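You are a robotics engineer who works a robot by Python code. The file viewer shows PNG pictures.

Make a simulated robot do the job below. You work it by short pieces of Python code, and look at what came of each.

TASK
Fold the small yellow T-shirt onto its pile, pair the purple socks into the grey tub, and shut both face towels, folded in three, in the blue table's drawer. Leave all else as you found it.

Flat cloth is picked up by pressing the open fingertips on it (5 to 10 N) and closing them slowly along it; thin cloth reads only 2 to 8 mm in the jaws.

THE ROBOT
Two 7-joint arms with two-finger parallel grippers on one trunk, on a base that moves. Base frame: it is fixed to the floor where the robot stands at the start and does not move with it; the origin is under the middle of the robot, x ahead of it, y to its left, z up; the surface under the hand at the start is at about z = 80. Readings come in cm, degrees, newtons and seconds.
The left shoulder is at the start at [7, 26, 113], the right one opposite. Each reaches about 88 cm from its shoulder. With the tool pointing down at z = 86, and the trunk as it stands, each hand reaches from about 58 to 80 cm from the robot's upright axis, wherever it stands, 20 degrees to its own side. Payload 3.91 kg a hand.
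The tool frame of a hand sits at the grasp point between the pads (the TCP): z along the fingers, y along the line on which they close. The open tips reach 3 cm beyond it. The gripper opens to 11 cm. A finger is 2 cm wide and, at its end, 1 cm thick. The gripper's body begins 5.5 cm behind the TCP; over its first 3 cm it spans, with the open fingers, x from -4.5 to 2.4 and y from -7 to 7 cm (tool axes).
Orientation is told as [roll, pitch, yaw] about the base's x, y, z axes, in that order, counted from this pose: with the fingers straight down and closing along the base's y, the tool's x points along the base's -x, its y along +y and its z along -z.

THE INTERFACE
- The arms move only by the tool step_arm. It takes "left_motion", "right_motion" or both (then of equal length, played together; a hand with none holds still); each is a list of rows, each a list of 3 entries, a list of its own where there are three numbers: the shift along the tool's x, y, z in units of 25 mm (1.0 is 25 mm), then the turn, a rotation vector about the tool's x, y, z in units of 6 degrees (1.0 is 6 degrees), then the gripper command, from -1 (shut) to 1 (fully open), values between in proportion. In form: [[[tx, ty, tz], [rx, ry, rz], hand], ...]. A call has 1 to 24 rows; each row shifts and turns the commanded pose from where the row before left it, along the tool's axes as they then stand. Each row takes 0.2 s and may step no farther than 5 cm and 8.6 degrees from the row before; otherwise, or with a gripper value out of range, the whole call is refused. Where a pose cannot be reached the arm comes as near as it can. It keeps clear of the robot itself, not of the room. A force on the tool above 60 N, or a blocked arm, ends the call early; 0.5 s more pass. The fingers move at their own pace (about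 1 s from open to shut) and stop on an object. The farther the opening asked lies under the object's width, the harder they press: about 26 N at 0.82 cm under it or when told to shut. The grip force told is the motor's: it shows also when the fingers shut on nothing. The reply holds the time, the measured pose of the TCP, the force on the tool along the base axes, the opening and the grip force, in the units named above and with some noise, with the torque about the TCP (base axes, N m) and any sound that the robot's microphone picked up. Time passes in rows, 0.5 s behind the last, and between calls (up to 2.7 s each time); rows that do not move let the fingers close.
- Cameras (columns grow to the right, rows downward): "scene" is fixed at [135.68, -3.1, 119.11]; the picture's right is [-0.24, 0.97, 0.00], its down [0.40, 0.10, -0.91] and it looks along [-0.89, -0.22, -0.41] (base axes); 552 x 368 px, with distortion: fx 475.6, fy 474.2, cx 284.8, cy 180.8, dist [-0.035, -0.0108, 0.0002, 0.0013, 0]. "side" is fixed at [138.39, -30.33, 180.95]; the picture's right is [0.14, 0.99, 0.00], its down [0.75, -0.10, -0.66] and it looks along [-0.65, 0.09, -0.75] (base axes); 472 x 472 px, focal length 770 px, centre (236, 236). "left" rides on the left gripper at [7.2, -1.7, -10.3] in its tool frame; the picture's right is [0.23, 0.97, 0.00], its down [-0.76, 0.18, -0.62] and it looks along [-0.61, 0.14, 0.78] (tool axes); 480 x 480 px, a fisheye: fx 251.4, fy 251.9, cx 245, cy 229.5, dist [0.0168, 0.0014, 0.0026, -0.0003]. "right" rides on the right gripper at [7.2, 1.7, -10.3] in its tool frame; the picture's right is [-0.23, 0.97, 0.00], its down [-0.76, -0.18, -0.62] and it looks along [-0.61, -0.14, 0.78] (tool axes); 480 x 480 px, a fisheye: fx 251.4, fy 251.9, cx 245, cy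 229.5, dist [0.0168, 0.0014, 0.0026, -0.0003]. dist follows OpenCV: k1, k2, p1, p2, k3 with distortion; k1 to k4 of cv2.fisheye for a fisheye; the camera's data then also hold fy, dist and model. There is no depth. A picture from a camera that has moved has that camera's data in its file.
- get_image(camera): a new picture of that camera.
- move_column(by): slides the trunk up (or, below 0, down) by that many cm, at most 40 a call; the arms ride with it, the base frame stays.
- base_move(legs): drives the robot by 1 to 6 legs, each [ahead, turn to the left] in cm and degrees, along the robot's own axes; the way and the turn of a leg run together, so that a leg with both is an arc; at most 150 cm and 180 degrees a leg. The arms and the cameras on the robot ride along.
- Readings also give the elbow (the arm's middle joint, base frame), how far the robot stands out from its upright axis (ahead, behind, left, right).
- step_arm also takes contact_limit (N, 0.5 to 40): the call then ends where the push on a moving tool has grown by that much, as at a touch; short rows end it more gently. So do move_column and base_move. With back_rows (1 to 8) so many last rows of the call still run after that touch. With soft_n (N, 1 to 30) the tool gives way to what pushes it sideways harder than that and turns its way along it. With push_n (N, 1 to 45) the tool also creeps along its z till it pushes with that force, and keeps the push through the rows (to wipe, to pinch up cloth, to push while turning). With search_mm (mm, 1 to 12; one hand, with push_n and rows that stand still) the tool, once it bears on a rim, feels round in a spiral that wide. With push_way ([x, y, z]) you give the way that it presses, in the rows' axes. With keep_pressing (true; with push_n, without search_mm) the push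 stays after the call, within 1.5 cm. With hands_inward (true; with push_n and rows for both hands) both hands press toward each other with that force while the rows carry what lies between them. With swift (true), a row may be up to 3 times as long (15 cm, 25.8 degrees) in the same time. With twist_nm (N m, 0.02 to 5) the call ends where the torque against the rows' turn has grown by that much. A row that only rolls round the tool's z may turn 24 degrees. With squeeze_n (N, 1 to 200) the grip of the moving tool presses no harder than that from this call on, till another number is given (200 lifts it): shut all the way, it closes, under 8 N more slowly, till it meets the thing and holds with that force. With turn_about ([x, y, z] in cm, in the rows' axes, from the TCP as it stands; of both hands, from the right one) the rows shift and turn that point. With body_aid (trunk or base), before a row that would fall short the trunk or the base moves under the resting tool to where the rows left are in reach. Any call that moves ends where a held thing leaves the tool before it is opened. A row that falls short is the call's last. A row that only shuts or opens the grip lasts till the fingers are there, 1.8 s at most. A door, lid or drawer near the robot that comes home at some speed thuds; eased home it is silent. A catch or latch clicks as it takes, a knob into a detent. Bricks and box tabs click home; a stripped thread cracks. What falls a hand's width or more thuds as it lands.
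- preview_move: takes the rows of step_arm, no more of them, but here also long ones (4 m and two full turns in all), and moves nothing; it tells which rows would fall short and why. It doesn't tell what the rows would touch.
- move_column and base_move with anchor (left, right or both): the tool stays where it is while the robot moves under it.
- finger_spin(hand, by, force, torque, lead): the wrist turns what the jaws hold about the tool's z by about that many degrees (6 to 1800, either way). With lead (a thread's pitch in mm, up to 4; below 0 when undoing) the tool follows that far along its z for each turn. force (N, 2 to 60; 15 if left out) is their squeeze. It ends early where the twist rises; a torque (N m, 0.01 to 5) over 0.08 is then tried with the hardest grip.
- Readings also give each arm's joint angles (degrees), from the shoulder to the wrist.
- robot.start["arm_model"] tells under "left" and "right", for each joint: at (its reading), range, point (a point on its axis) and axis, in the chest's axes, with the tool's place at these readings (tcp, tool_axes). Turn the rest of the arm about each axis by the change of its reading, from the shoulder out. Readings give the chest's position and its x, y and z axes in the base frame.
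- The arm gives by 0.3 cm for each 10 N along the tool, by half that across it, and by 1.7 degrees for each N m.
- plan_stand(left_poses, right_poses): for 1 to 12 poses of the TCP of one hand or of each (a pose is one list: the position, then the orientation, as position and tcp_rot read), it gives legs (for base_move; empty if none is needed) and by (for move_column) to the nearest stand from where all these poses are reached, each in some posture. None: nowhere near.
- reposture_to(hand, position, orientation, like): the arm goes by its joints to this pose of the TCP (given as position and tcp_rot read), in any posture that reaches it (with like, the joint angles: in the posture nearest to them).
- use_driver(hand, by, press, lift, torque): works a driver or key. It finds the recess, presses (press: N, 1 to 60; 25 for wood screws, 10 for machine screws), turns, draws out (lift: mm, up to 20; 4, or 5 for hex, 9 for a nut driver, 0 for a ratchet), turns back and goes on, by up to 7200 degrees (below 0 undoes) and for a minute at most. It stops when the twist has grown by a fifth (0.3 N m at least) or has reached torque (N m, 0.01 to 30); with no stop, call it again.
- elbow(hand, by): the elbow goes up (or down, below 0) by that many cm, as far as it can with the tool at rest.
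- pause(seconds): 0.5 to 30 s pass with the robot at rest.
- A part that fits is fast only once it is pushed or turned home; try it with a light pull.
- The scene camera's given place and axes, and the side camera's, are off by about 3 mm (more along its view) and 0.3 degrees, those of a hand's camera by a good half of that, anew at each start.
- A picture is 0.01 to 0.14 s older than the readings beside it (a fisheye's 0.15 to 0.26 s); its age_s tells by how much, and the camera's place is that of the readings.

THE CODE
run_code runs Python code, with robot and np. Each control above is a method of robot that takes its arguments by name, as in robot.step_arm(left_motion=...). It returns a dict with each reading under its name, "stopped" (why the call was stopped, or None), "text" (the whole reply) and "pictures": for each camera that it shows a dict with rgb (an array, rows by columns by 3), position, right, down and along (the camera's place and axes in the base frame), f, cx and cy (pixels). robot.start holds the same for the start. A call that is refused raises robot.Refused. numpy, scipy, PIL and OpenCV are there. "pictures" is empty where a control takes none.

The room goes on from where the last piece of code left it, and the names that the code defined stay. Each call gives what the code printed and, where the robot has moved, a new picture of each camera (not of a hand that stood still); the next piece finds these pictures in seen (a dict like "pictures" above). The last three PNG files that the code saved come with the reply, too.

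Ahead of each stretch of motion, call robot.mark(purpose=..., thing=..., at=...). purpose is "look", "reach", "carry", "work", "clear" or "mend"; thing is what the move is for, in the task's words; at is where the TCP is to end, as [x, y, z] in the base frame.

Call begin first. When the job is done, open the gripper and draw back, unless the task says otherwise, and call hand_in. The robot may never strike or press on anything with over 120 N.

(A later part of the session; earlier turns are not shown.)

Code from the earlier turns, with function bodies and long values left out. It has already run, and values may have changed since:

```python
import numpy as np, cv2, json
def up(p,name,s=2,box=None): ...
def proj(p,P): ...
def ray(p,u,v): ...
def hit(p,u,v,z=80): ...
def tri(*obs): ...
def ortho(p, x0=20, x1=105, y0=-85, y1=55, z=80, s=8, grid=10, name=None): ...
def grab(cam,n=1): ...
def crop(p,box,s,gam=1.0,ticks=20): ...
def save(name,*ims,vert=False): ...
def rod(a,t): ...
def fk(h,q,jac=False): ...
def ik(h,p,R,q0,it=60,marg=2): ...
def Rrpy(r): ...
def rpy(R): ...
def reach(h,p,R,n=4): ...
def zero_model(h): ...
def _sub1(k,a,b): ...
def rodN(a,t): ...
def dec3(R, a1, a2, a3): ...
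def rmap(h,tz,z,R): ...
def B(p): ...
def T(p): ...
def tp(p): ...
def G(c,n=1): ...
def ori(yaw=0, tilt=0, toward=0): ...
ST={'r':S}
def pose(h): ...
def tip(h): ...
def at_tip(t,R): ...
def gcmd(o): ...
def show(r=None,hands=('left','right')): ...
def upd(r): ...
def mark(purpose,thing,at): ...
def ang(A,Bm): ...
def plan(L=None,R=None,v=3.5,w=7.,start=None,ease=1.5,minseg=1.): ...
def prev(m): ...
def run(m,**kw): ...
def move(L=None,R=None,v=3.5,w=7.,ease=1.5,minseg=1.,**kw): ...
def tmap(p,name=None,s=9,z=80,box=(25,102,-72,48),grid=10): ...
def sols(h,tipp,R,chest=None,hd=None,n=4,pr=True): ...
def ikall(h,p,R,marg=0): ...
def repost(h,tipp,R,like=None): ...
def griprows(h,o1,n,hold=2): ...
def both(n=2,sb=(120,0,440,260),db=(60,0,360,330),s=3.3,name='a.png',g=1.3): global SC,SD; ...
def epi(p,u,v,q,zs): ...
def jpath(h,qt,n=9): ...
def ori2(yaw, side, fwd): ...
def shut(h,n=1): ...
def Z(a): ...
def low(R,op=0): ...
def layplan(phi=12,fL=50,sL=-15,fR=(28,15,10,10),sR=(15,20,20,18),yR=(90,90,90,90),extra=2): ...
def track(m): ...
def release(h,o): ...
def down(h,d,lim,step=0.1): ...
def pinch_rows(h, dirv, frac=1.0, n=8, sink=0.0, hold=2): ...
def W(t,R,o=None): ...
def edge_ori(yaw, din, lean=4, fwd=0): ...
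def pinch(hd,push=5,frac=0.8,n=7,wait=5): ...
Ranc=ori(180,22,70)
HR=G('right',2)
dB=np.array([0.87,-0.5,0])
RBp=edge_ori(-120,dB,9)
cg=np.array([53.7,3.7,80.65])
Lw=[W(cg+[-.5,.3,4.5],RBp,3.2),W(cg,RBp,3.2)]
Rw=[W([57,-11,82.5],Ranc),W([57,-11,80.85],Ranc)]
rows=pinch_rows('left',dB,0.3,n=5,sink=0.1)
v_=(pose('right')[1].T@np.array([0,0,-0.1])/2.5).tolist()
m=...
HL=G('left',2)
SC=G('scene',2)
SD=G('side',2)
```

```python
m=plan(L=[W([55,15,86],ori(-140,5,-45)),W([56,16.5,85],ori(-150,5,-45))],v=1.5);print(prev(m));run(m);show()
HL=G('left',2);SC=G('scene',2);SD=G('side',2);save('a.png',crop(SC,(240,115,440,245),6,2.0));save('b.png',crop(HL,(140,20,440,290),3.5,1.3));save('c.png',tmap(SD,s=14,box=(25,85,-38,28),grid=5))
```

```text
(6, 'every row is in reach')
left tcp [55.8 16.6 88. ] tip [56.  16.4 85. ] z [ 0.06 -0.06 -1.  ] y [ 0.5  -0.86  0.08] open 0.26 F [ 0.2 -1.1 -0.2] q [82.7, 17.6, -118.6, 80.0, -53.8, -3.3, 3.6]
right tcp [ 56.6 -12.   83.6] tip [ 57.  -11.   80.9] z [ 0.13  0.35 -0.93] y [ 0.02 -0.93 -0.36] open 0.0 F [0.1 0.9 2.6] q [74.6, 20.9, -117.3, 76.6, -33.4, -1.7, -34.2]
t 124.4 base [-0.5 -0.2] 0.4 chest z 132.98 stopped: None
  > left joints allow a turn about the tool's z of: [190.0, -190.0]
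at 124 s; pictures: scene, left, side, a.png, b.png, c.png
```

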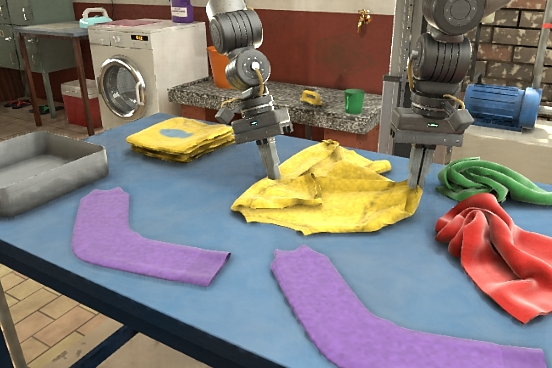

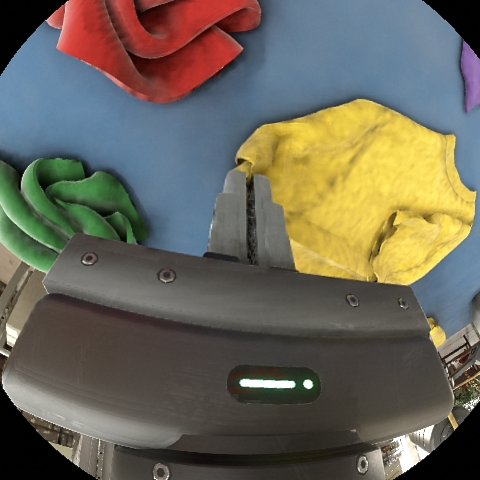

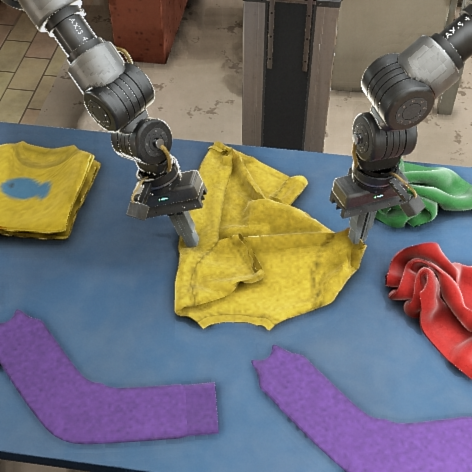

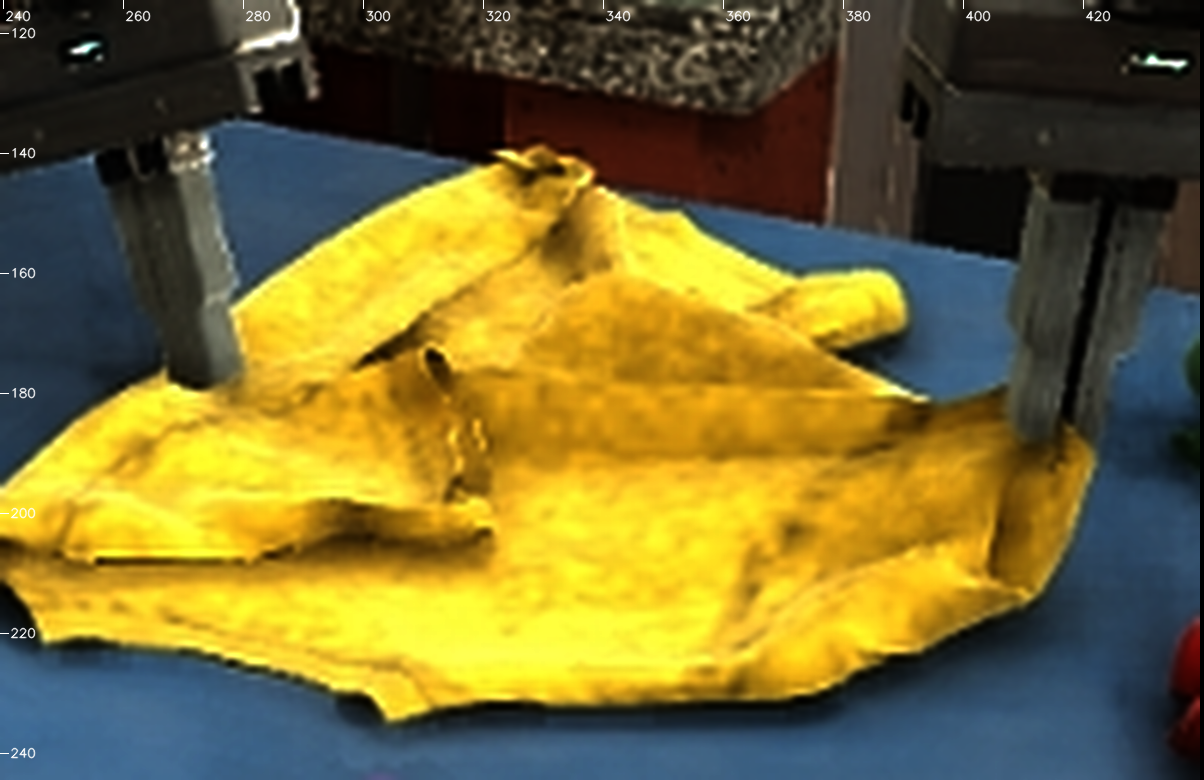

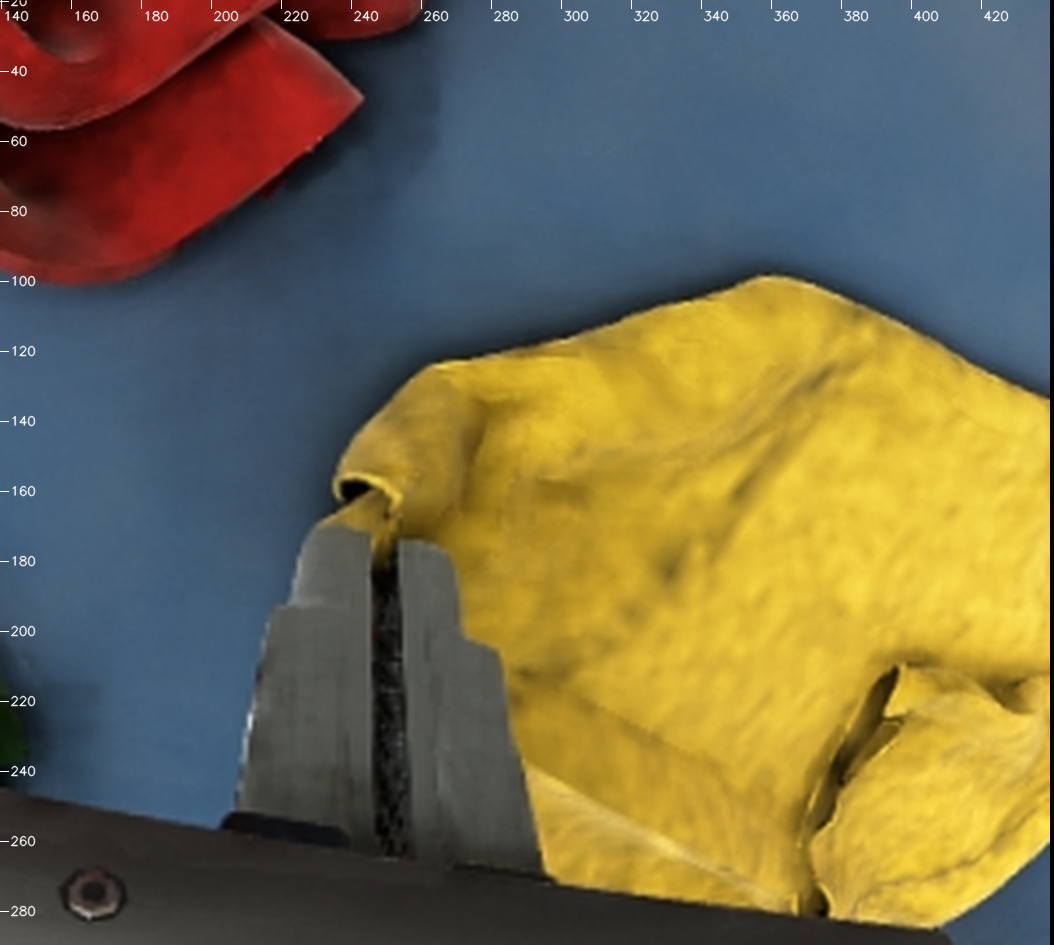

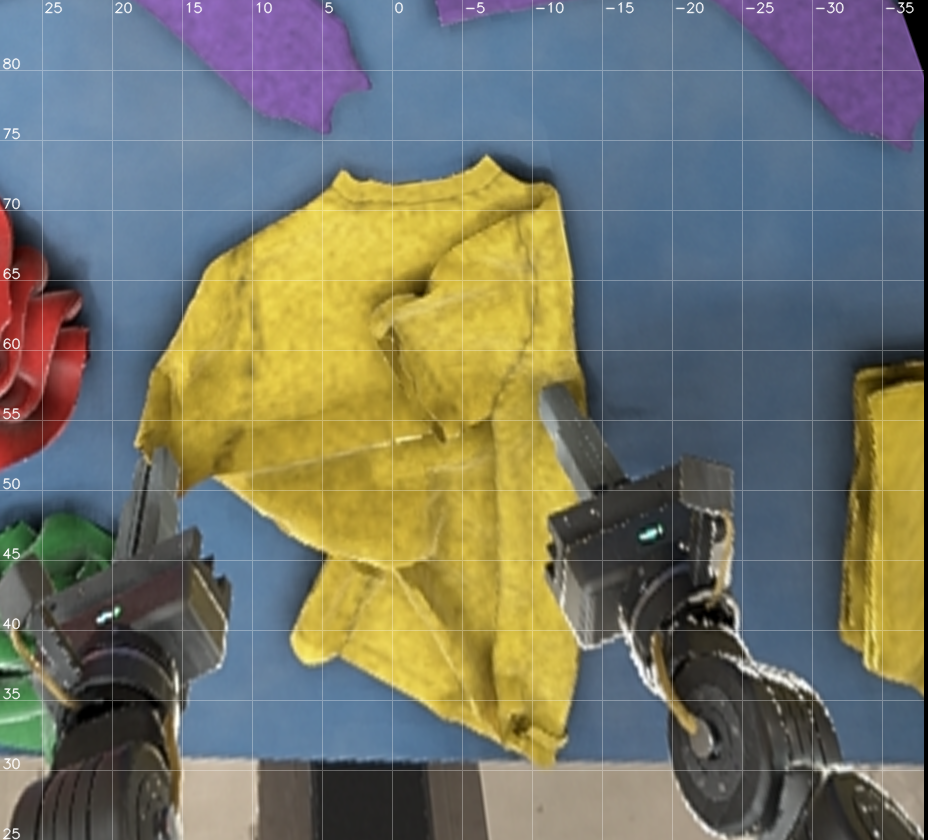

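```python
mark('mend','small yellow T-shirt',[39,5,88])
pr,Rr=pose('right')
Rc2=ori(215,8,60)
Rw=[(pr-Rr[:,2]*5,None,0),W([47,-4,89],ori(198,14,65),3),W([39,5,85.5],Rc2,4.0)]
Lw=[W([57,16.3,84],ori(-152,5,-45)),W([58,16.3,82.8],ori(-155,5,-45)),W([58.5,16.3,82],ori(-155,5,-45))]
m=plan(Lw,Rw,v=3);pv=prev(m);print(pv)
if 'every' in pv[1]:run(m);show()
HR=G('right',2);SC=G('scene',2);SD=G('side',2);save('a.png',crop(SC,(280,115,440,215),6,2.0));save('b.png',crop(HR,(100,0,400,280),3.6,1.3))
```

```text
(12, 'every row is in reach')
left tcp [58.4 16.5 85. ] tip [58.5 16.3 82. ] z [ 0.06 -0.06 -1.  ] y [ 0.42 -0.9   0.08] open 0.26 F [ 0.  -0.5  0.2] q [79.5, 13.3, -121.2, 67.6, -50.3, 1.7, -6.8]
right tcp [38.7  4.5 88.3] tip [38.9  4.9 85.3] z [ 0.07  0.12 -0.99] y [ 0.58 -0.81 -0.06] open 3.9 F [-0.3  0.  -0.2] q [81.7, -8.1, -121.0, 97.1, -55.5, -17.1, -22.2]
t 127.3 base [-0.5 -0.2] 0.4 chest z 133.16 stopped: None
  > left joints allow a turn about the tool's z of: [180.0, -210.0]
  > right joints allow a turn about the tool's z of: [200.0, -160.0]
at 127 s; pictures: scene, right, left, side, a.png, b.png
```

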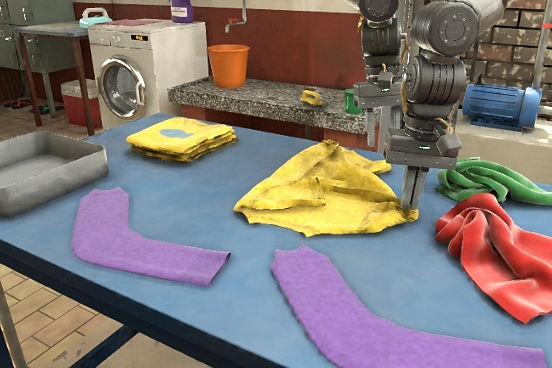

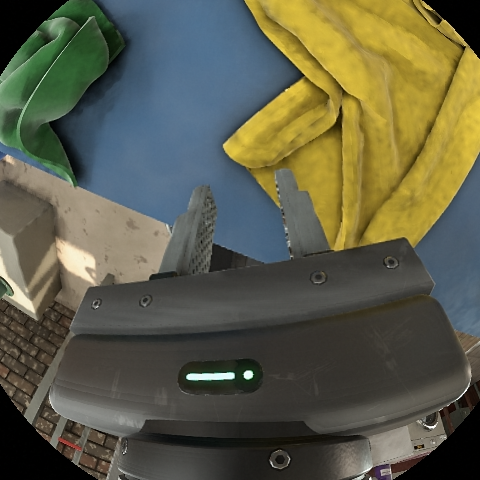

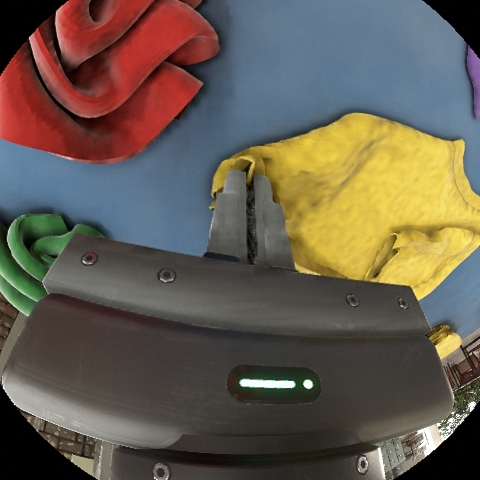

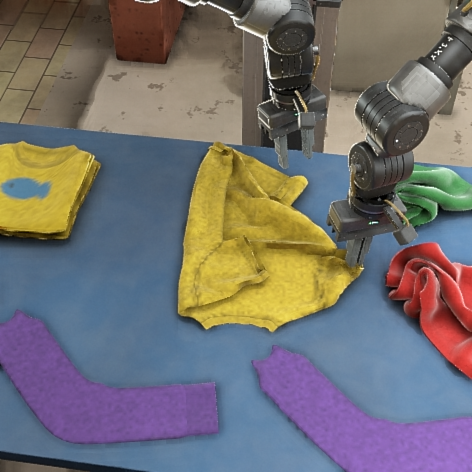

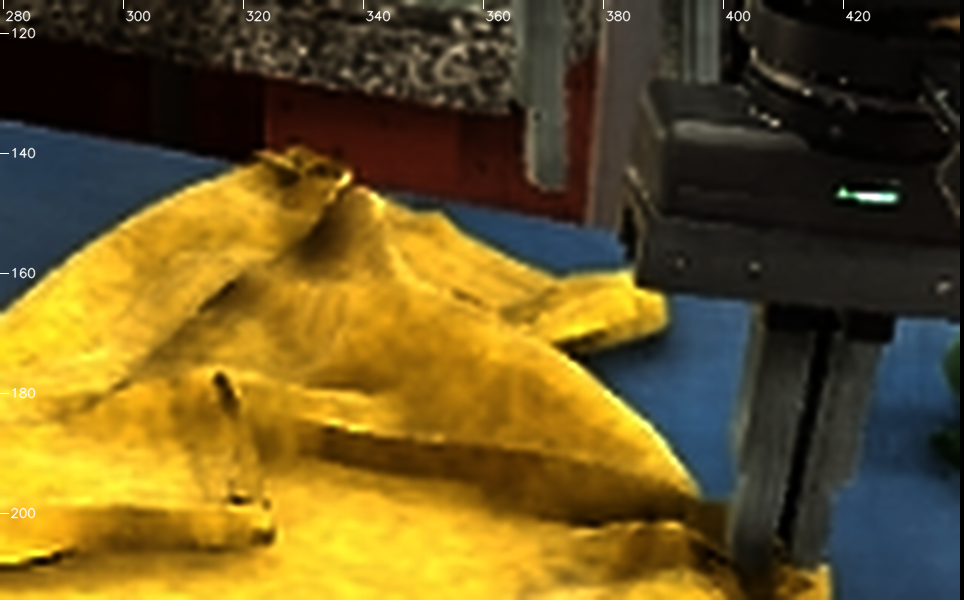

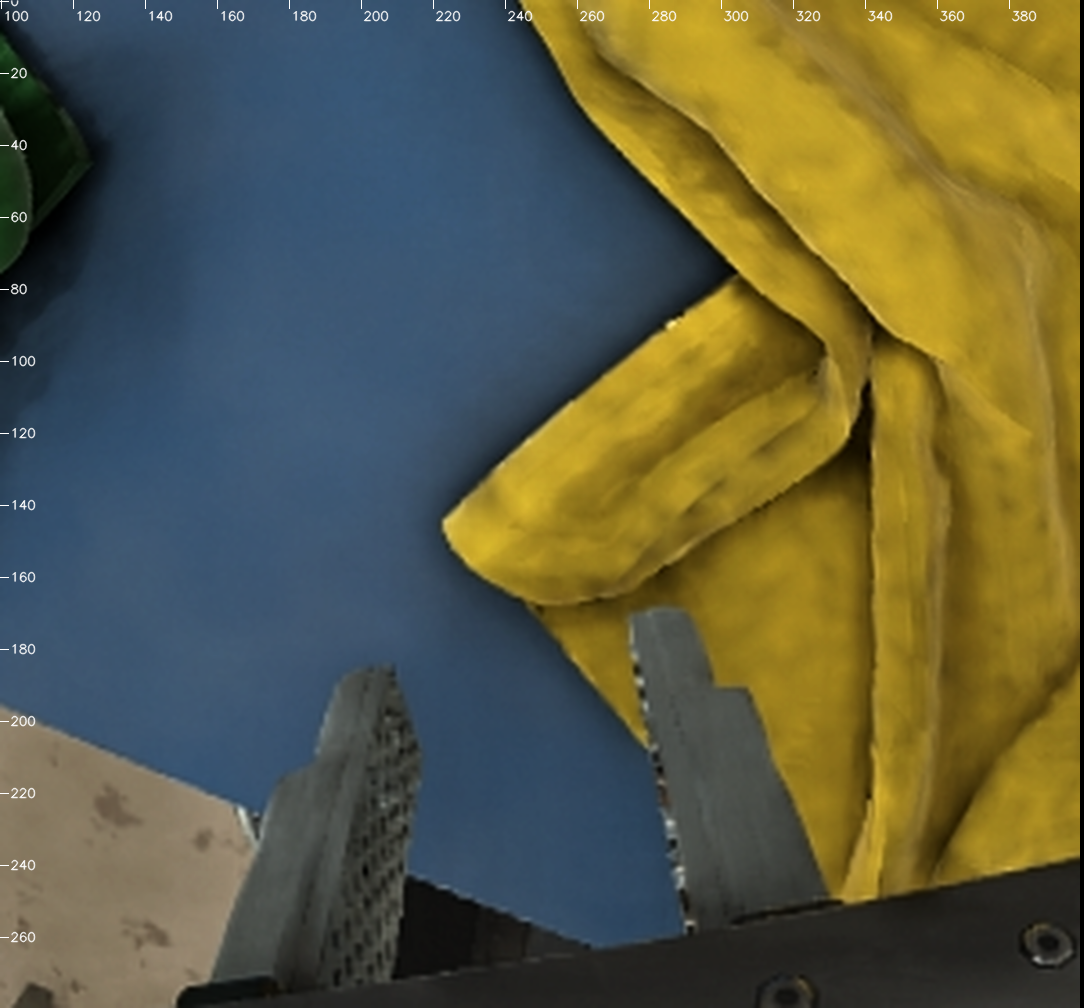

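```python
save('a.png',crop(SD,(255,155,325,220),12,1.6,ticks=10))
for uv in[(222,145),(250,167),(272,163),(300,145),(262,142)]:print(uv,epi(HR,*uv,SD,[80.5,81,81.5,82,82.5]))
print(epi(HR,222,145,SC,[80.5,81,81.5,82,82.5]),epi(HR,250,167,SC,[80.5,81,81.5,82,82.5]))
```

```text
(222, 145) [(80.5, [39.6, 7.5, 80.5], [309.0, 182.0]), (81, [39.8, 7.5, 81.0], [309.0, 181.0]), (81.5, [39.9, 7.4, 81.5], [309.0, 179.0]), (82, [40.0, 7.4, 82.0], [309.0, 178.0]), (82.5, [40.2, 7.3, 82.5], [309.0, 176.0])]
(250, 167) [(80.5, [38.8, 4.8, 80.5], [295.0, 178.0]), (81, [39.0, 4.9, 81.0], [295.0, 176.0]), (81.5, [39.2, 4.9, 81.5], [295.0, 175.0]), (82, [39.3, 4.9, 82.0], [296.0, 174.0]), (82.5, [39.5, 5.0, 82.5], [296.0, 172.0])]
(272, 163) [(80.5, [39.8, 3.4, 80.5], [287.0, 181.0]), (81, [40.0, 3.5, 81.0], [287.0, 179.0]), (81.5, [40.1, 3.6, 81.5], [288.0, 178.0]), (82, [40.3, 3.6, 82.0], [288.0, 177.0]), (82.5, [40.4, 3.7, 82.5], [288.0, 175.0])]
(300, 145) [(80.5, [42.1, 2.1, 80.5], [278.0, 189.0]), (81, [42.1, 2.2, 81.0], [279.0, 187.0]), (81.5, [42.2, 2.3, 81.5], [280.0, 185.0]), (82, [42.3, 2.4, 82.0], [280.0, 184.0]), (82.5, [42.4, 2.5, 82.5], [281.0, 182.0])]
(262, 142) [(80.5, [41.0, 4.8, 80.5], [294.0, 186.0]), (81, [41.2, 4.8, 81.0], [294.0, 185.0]), (81.5, [41.3, 4.9, 81.5], [294.0, 183.0]), (82, [41.4, 4.9, 82.0], [294.0, 181.0]), (82.5, [41.5, 4.9, 82.5], [295.0, 180.0])]
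[(80.5, [39.6, 7.5, 80.5], [391.0, 167.0]), (81, [39.8, 7.5, 81.0], [391.0, 165.0]), (81.5, [39.9, 7.4, 81.5], [391.0, 163.0]), (82, [40.0, 7.4, 82.0], [391.0, 161.0]), (82.5, [40.2, 7.3, 82.5], [391.0, 159.0])] [(80.5, [38.8, 4.8, 80.5], [380.0, 164.0]), (81, [39.0, 4.9, 81.0], [380.0, 162.0]), (81.5, [39.2, 4.9, 81.5], [380.0, 160.0]), (82, [39.3, 4.9, 82.0], [381.0, 158.0]), (82.5, [39.5, 5.0, 82.5], [381.0, 156.0])]
at 127 s; pictures: a.png
```

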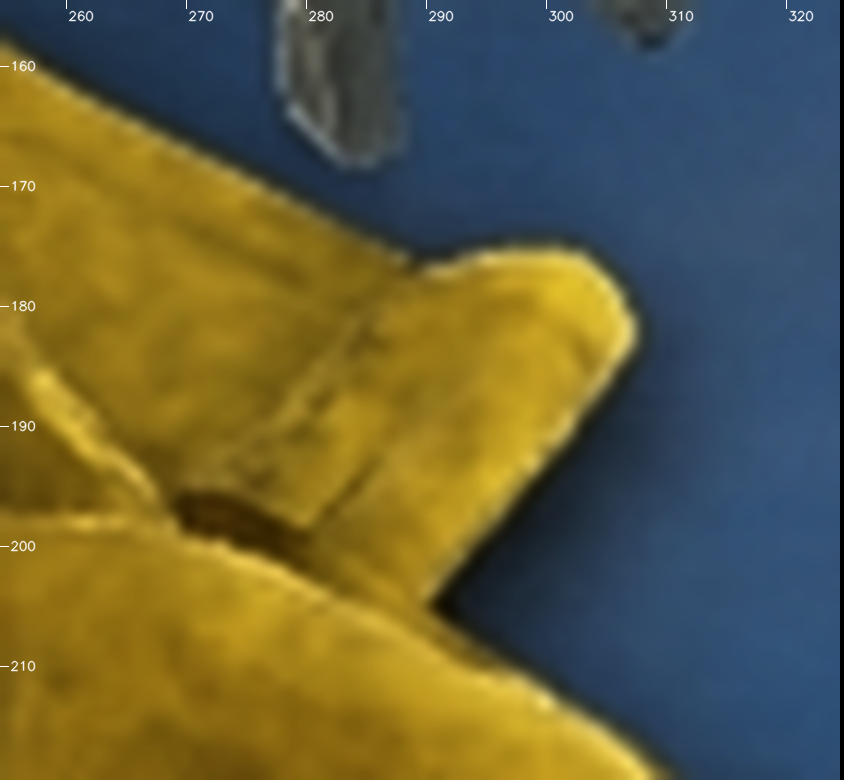

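```python
Rr2=ori(152,6,-28);cg=np.array([40.3,4.9,80.85])
m=plan(R=[W(cg+[0,0,2.6],Rr2,4.8),W(cg,Rr2,4.8)],v=2,w=8.3);pv=prev(m);print(pv)
if 'every' in pv[1]:
    run(m);show(hands=['right']);HRa=G('right')
    run({'right_motion':pinch_rows('right',[0,0,0],0,n=6)});show(hands=['right'])
    HR=G('right');save('b.png',crop(HRa,(140,60,360,280),3,1.3),crop(HR,(140,60,360,280),3,1.3))
```

```text
(11, 'every row is in reach')
right tcp [40.1  5.2 83.8] tip [40.3  5.  80.9] z [ 0.09 -0.05 -0.99] y [-0.47 -0.88  0.  ] open 4.81 F [-0.2  0.4 -0.4] q [71.2, -13.3, -115.7, 79.4, -69.3, -19.3, 32.9]
t 129.9 base [-0.5 -0.2] 0.4 chest z 133.14 stopped: None
  > right joints allow a turn about the tool's z of: [140.0, -220.0]
right tcp [40.1  5.1 83.9] tip [40.4  4.9 80.9] z [ 0.09 -0.05 -0.99] y [-0.47 -0.88  0.  ] open 0.47 F [-0.2  0.1  0.1] q [71.3, -13.1, -115.7, 79.5, -69.3, -19.3, 32.8]
t 133.1 base [-0.5 -0.2] 0.4 chest z 133.14 stopped: None
  > left_mean force: [-0.15, -0.29, 0.32]
  > right_mean force: [-0.24, 0.27, -0.04]
  > right joints allow a turn about the tool's z of: [140.0, -220.0]
at 133 s; pictures: scene, right, side, b.png
```

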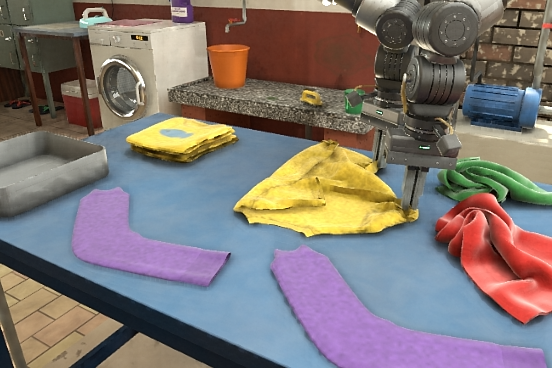

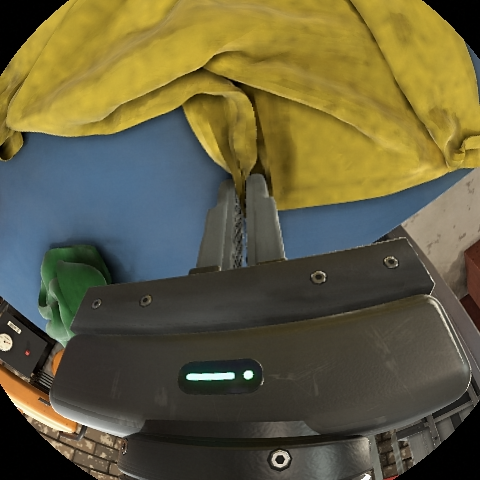

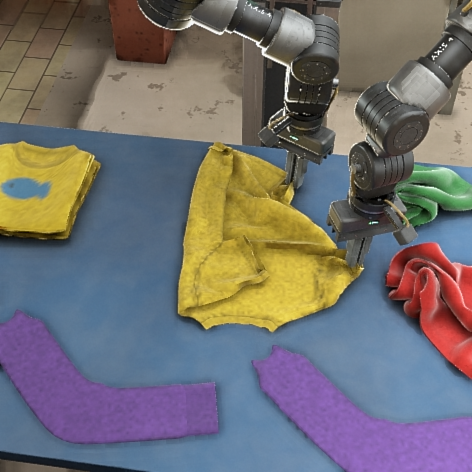

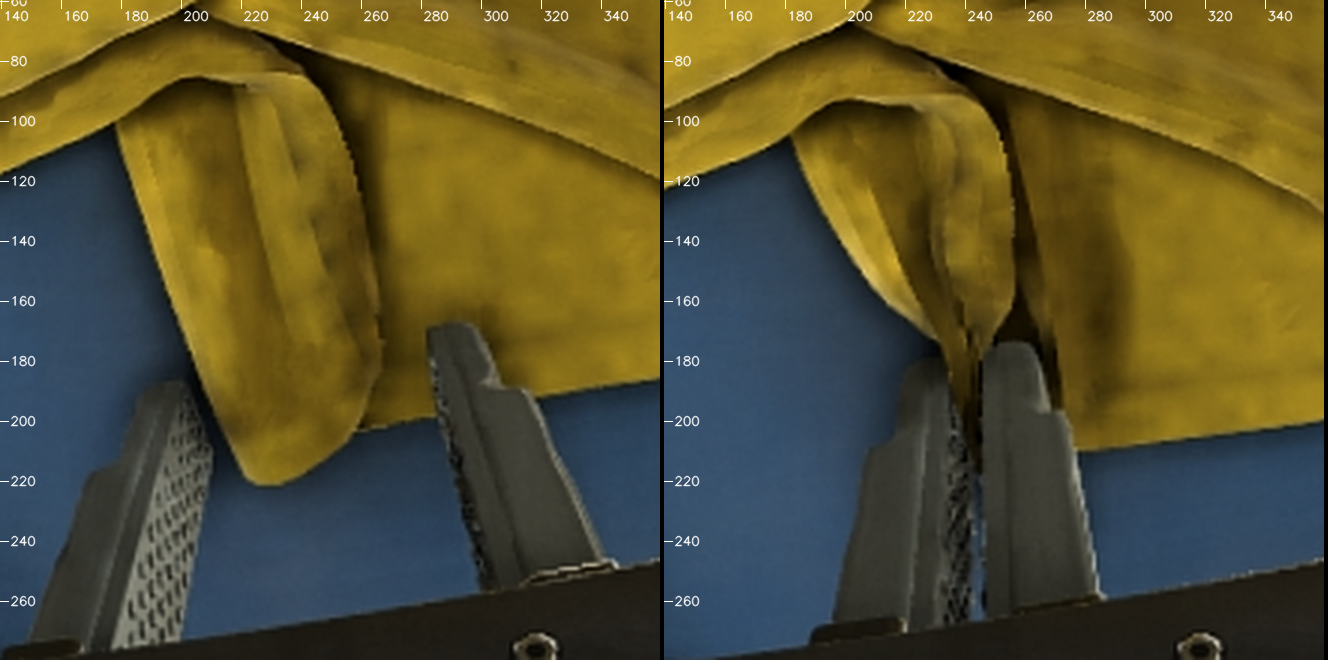

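```python
Rr3=ori(178,12,20)
m=plan(R=[W([38.5,6.5,83.3],ori(160,8,0)),W([33.6,9.2,83],Rr3)],v=1.8);pv=prev(m);print(pv)
if 'every' in pv[1]:run(m);show()
HR=G('right',1);SC=G('scene',2);SD=G('side',2);save('c.png',tmap(SD,s=14,box=(25,85,-38,28),grid=5));save('a.png',crop(SC,(220,115,440,245),5.5,2.0))
```

```text
(7, 'every row is in reach')
left tcp [58.4 16.5 85. ] tip [58.5 16.3 82. ] z [ 0.06 -0.06 -1.  ] y [ 0.42 -0.9   0.08] open 0.26 F [-0.1 -0.1  0.3] q [79.7, 13.4, -121.2, 67.9, -50.4, 1.6, -6.7]
right tcp [33.   9.  85.9] tip [33.6  9.2 83. ] z [ 0.19  0.07 -0.98] y [-0.03 -1.   -0.08] open 0.47 F [-0.2 -0.1 -0.3] q [73.3, -19.4, -119.9, 94.1, -67.9, -29.2, 26.9]
t 134.9 base [-0.5 -0.2] 0.4 chest z 133.0 stopped: None
  > right joints allow a turn about the tool's z of: [150.0, -200.0]
at 135 s; pictures: scene, right, side, c.png, a.png
```

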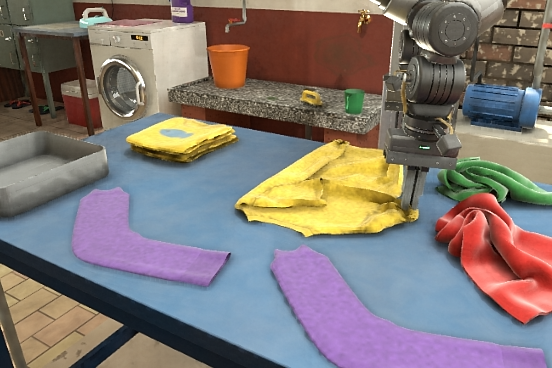

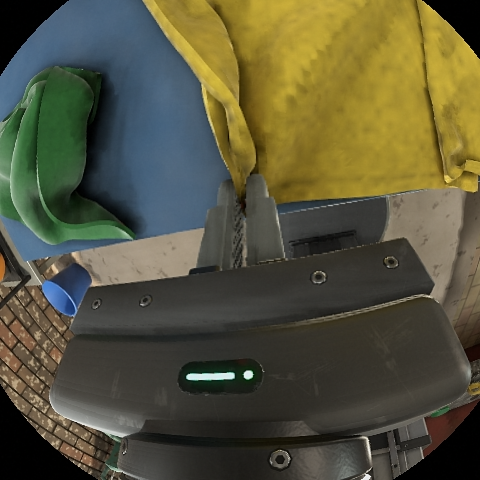

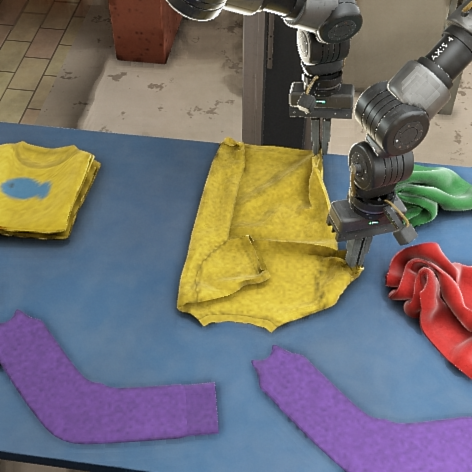

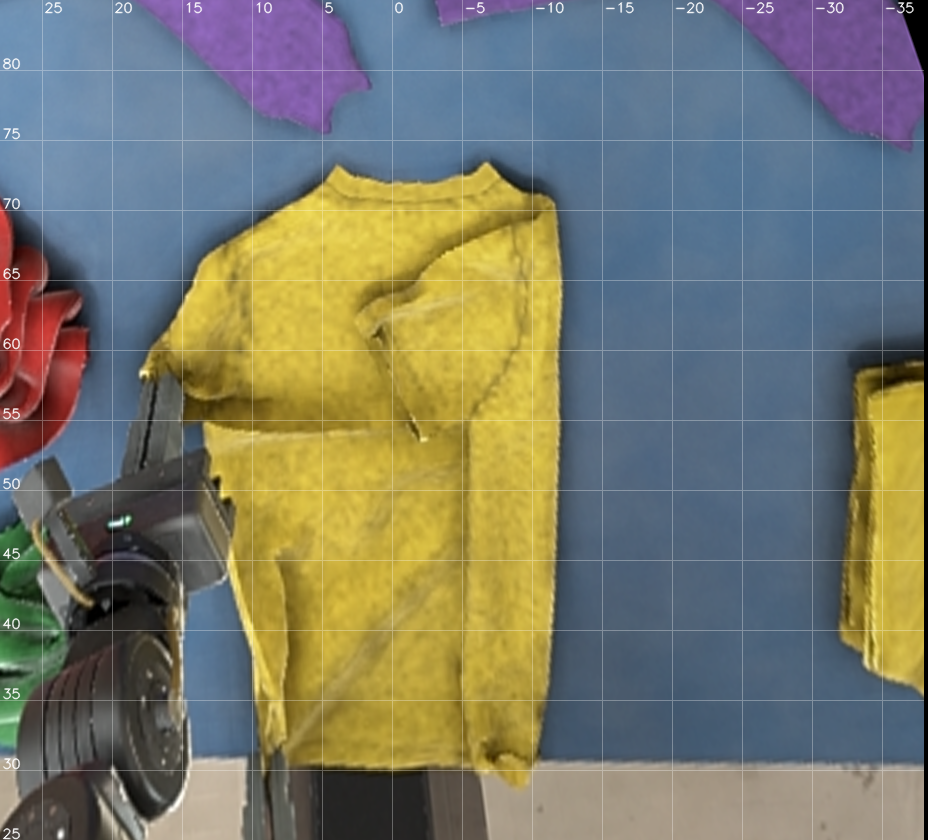

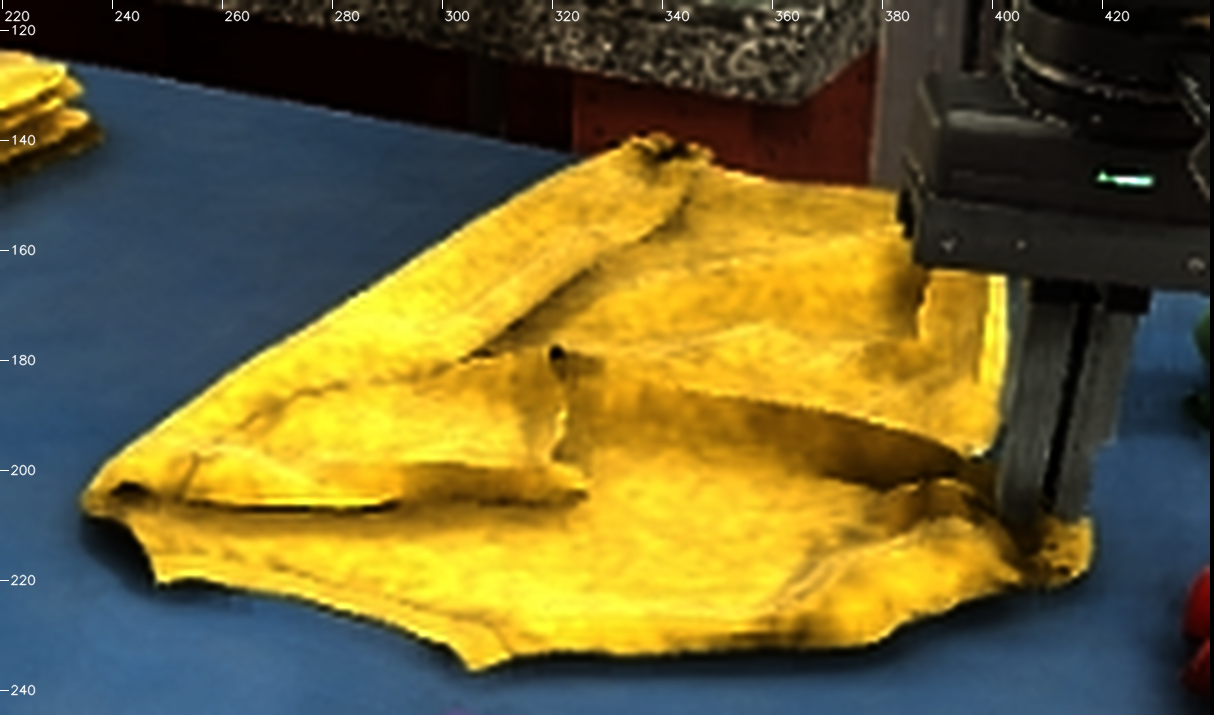

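```python
Lw=[W([58.3,13.5,86],ori(-162,6,-45)),W([58,6.5,88],ori(-178,8,-20)),W([57.8,0.5,85.8],ori(-192,10,0)),W([57.6,-2.4,82.8],ori(-200,10,0))]
Rw=[W([33.7,8.8,83.4],Rr3),W([33.8,7.5,83.3],ori(180,10,10)),W([33.9,5.8,82.4],ori(180,10,-5)),W([33.9,4.8,81.5],ori(180,11,-20))]
m=plan(Lw,Rw,v=2.2);pv=prev(m);print(pv)
if 'every' in pv[1]:
    mark('work','small yellow T-shirt',Lw[-1][0]);run(m);show()
HL=G('left',1);SC=G('scene',2);SD=G('side',2);save('c.png',tmap(SD,s=14,box=(25,85,-38,28),grid=5));save('a.png',crop(SC,(220,115,440,245),5.5,2.0))
```

```text
(12, 'every row is in reach')
left tcp [57.  -2.4 85.8] tip [57.5 -2.4 82.9] z [ 0.18  0.   -0.98] y [-0.34 -0.94 -0.06] open 0.26 F [0.4 0.  0.3] q [77.3, -12.7, -121.2, 53.4, -56.6, -3.8, -39.1]
right tcp [33.4  4.9 84.5] tip [33.9  4.8 81.5] z [ 0.18 -0.06 -0.98] y [-0.   -1.    0.06] open 0.47 F [-0.1  0.3  0.5] q [72.8, -19.1, -122.8, 93.2, -72.0, -25.8, 25.8]
t 137.9 base [-0.5 -0.2] 0.4 chest z 133.03 stopped: None
  > left joints allow a turn about the tool's z of: [150.0, -220.0]
  > right joints allow a turn about the tool's z of: [150.0, -200.0]
at 138 s; pictures: scene, right, left, side, c.png, a.png
```

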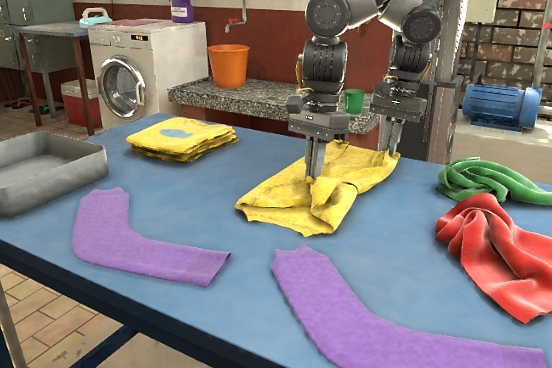

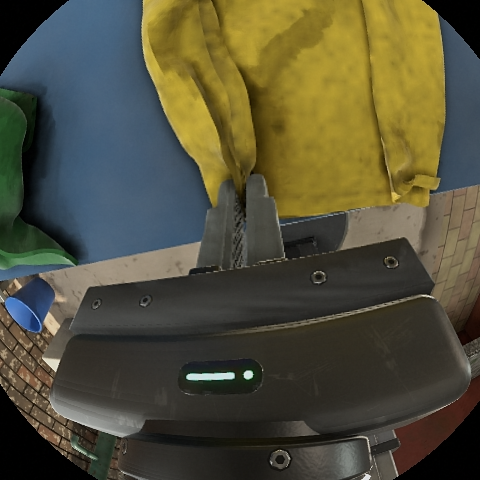

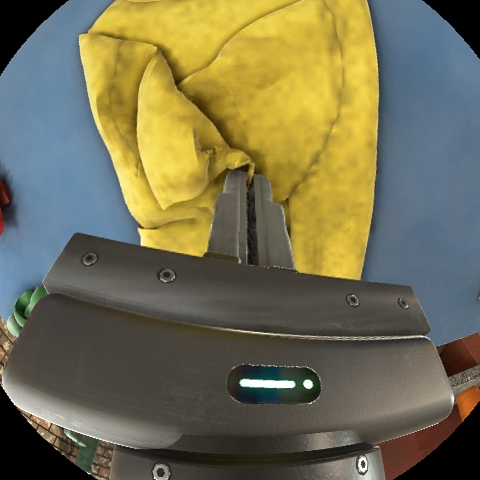

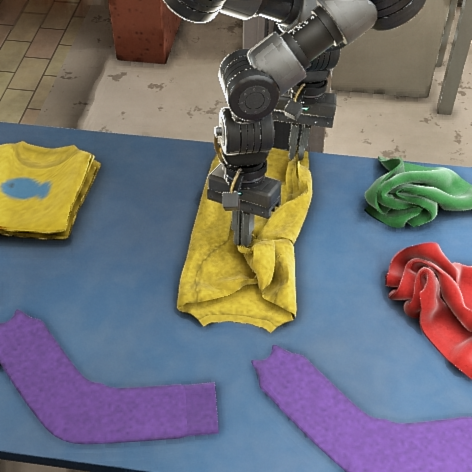

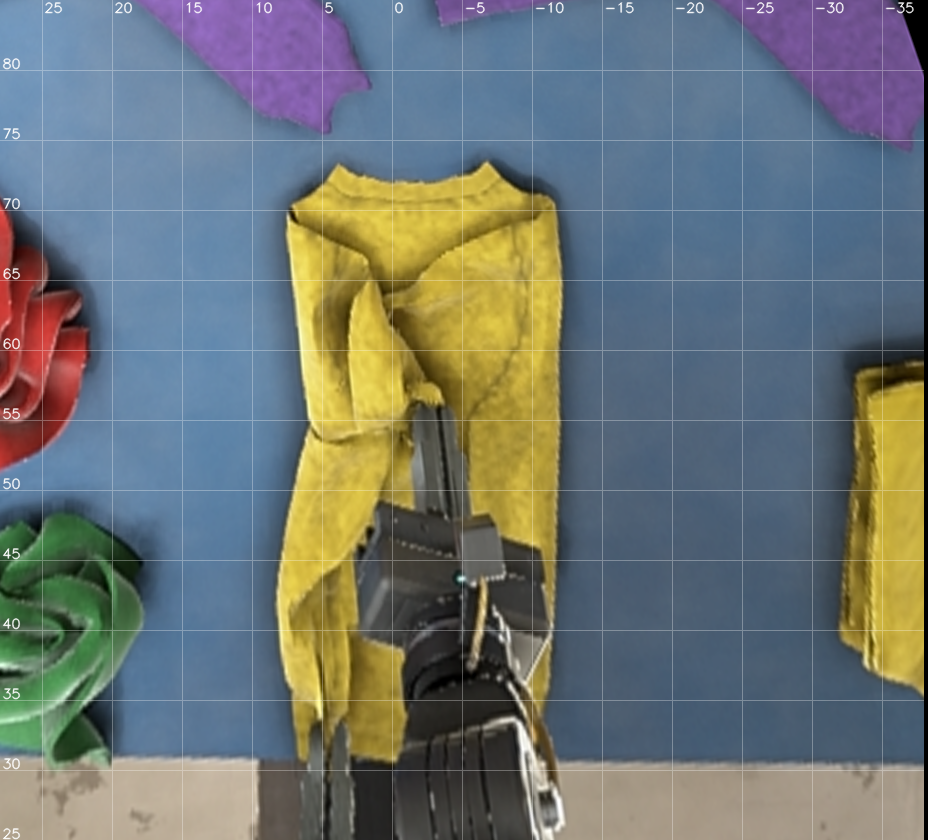

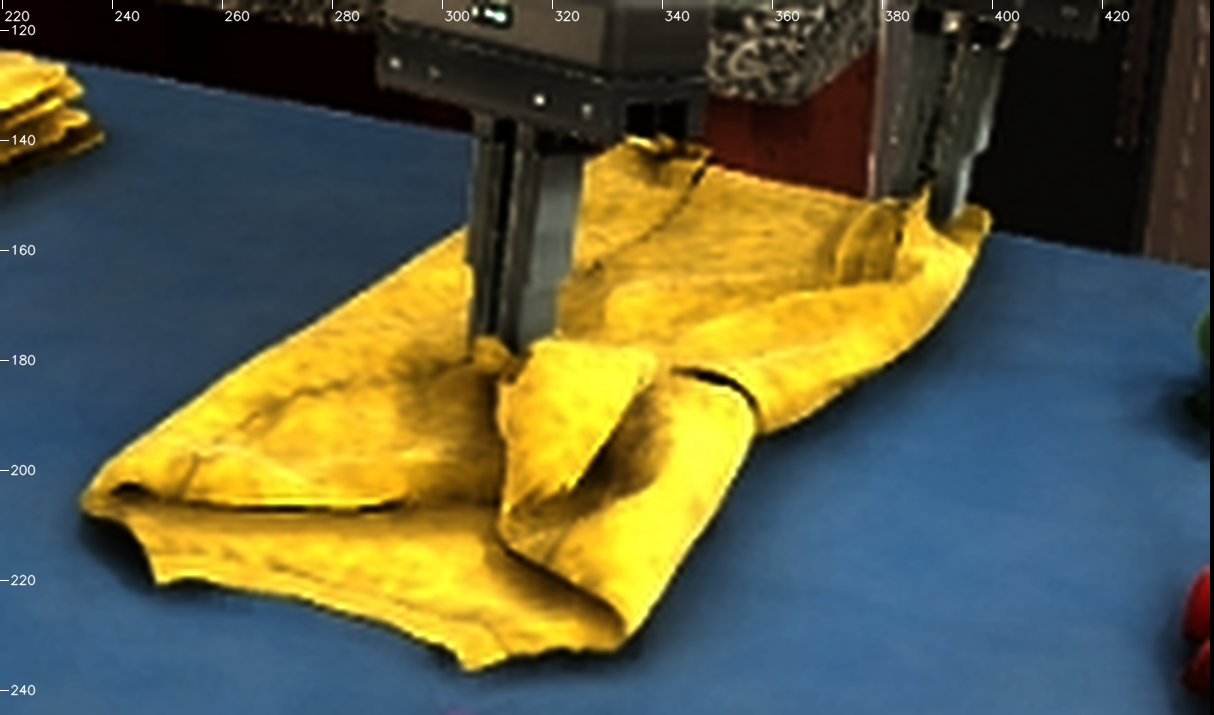

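```python
m=plan(L=[W([60.6,-2.4,82.6],ori(-196,12,0))],v=1.0);print(prev(m));run(m);show()
HL=G('left',1);SC=G('scene',2);SD=G('side',2);save('c.png',tmap(SD,s=14,box=(25,85,-38,28),grid=5));save('a.png',crop(SC,(220,115,440,245),5.5,2.0))
```

```text
(5, 'every row is in reach')
left tcp [60.  -2.4 85.5] tip [60.6 -2.4 82.5] z [ 0.21 -0.   -0.98] y [-0.27 -0.96 -0.05] open 0.26 F [-0.3 -0.2  0.2] q [74.5, -14.8, -118.6, 41.5, -56.7, -3.0, -44.1]
right tcp [33.4  5.  84.5] tip [34.   4.8 81.5] z [ 0.18 -0.06 -0.98] y [-0.   -1.    0.06] open 0.47 F [-0.3  0.3  0.2] q [72.8, -19.1, -122.8, 93.1, -72.0, -25.8, 25.7]
t 139.3 base [-0.5 -0.2] 0.4 chest z 133.04 stopped: None
  > left joints allow a turn about the tool's z of: [150.0, -210.0]
at 139 s; pictures: scene, left, side, c.png, a.png
```

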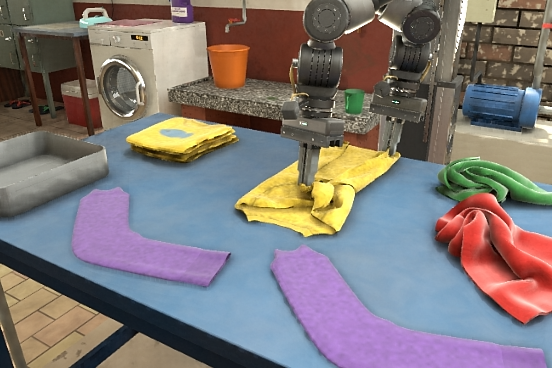

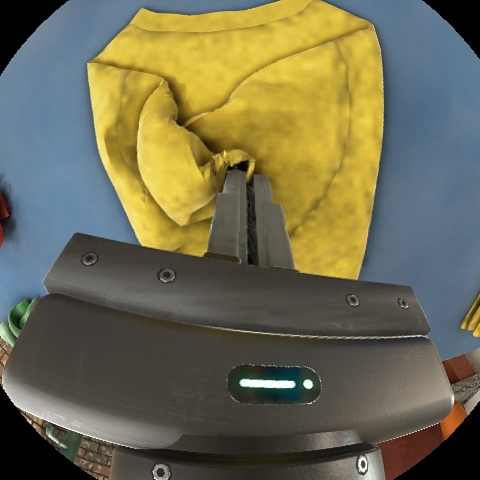

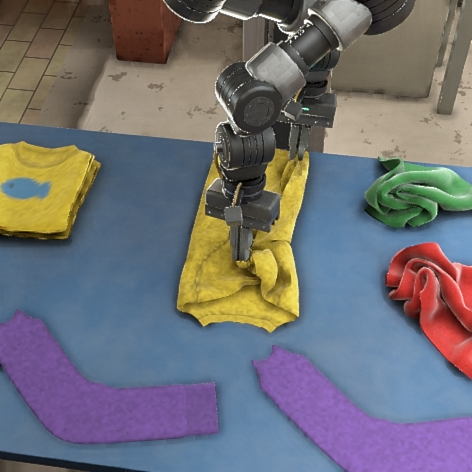

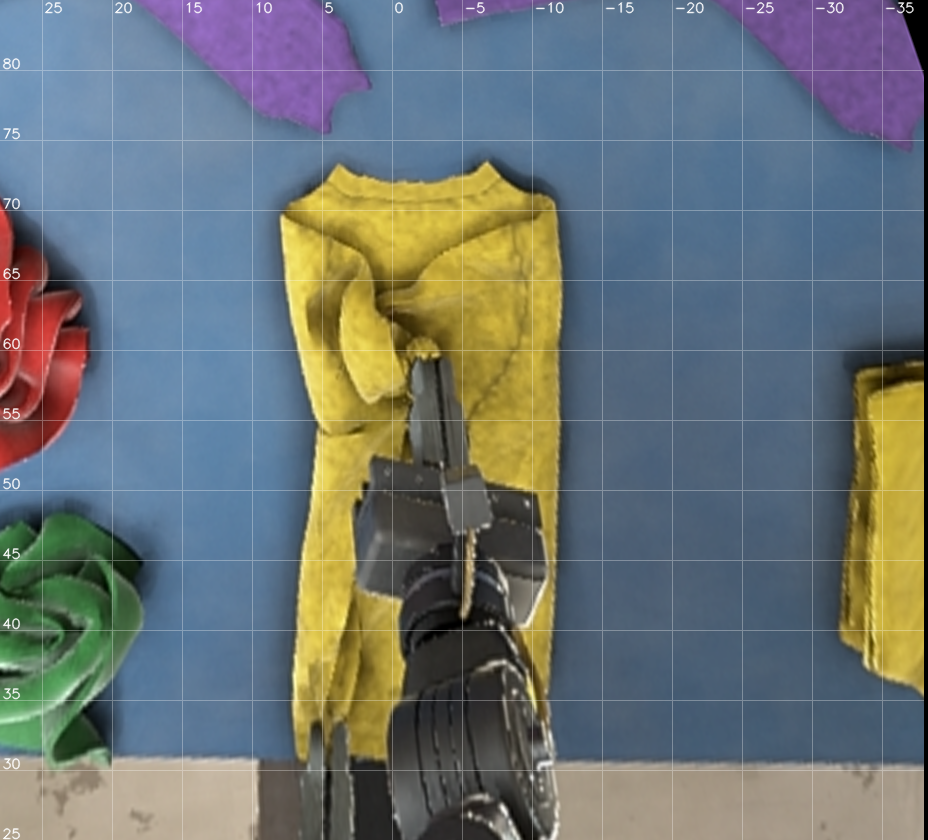

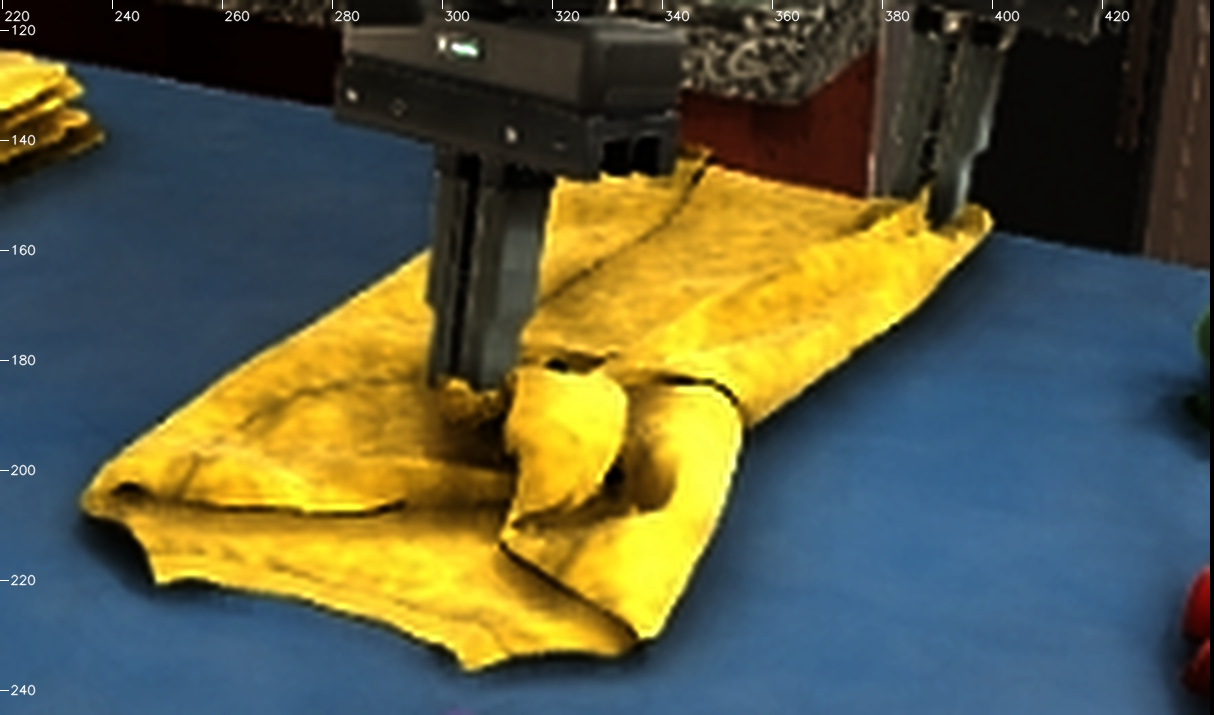

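```python
mark('clear','small yellow T-shirt',[60,-1,90])
release('left',2.4)
pl,Rl=pose('left')
m=plan(L=[(pl+[-.6,-.3,4.5],None,2.4),W([59,2,88],ori(-185,6,0),4.0)],v=2.5);print(prev(m));run(m);show(hands=['left'])
HL=G('left',2);SC=G('scene',2);SD=G('side',2);save('b.png',crop(HL,(120,20,400,280),4,1.8));save('a.png',crop(SC,(260,145,400,245),8,2.2))
```

```text
(6, 'every row is in reach')
left tcp [58.7  2.1 91. ] tip [59.   2.1 88. ] z [ 0.11 -0.   -0.99] y [-0.08 -1.   -0.01] open 4.06 F [-0.  -0.3  0.2] q [80.4, -4.3, -109.3, 57.8, -66.5, -4.0, -31.1]
t 141.8 base [-0.5 -0.2] 0.4 chest z 133.04 stopped: None
  > left joints allow a turn about the tool's z of: [160.0, -220.0]
at 142 s; pictures: scene, left, side, b.png, a.png
```

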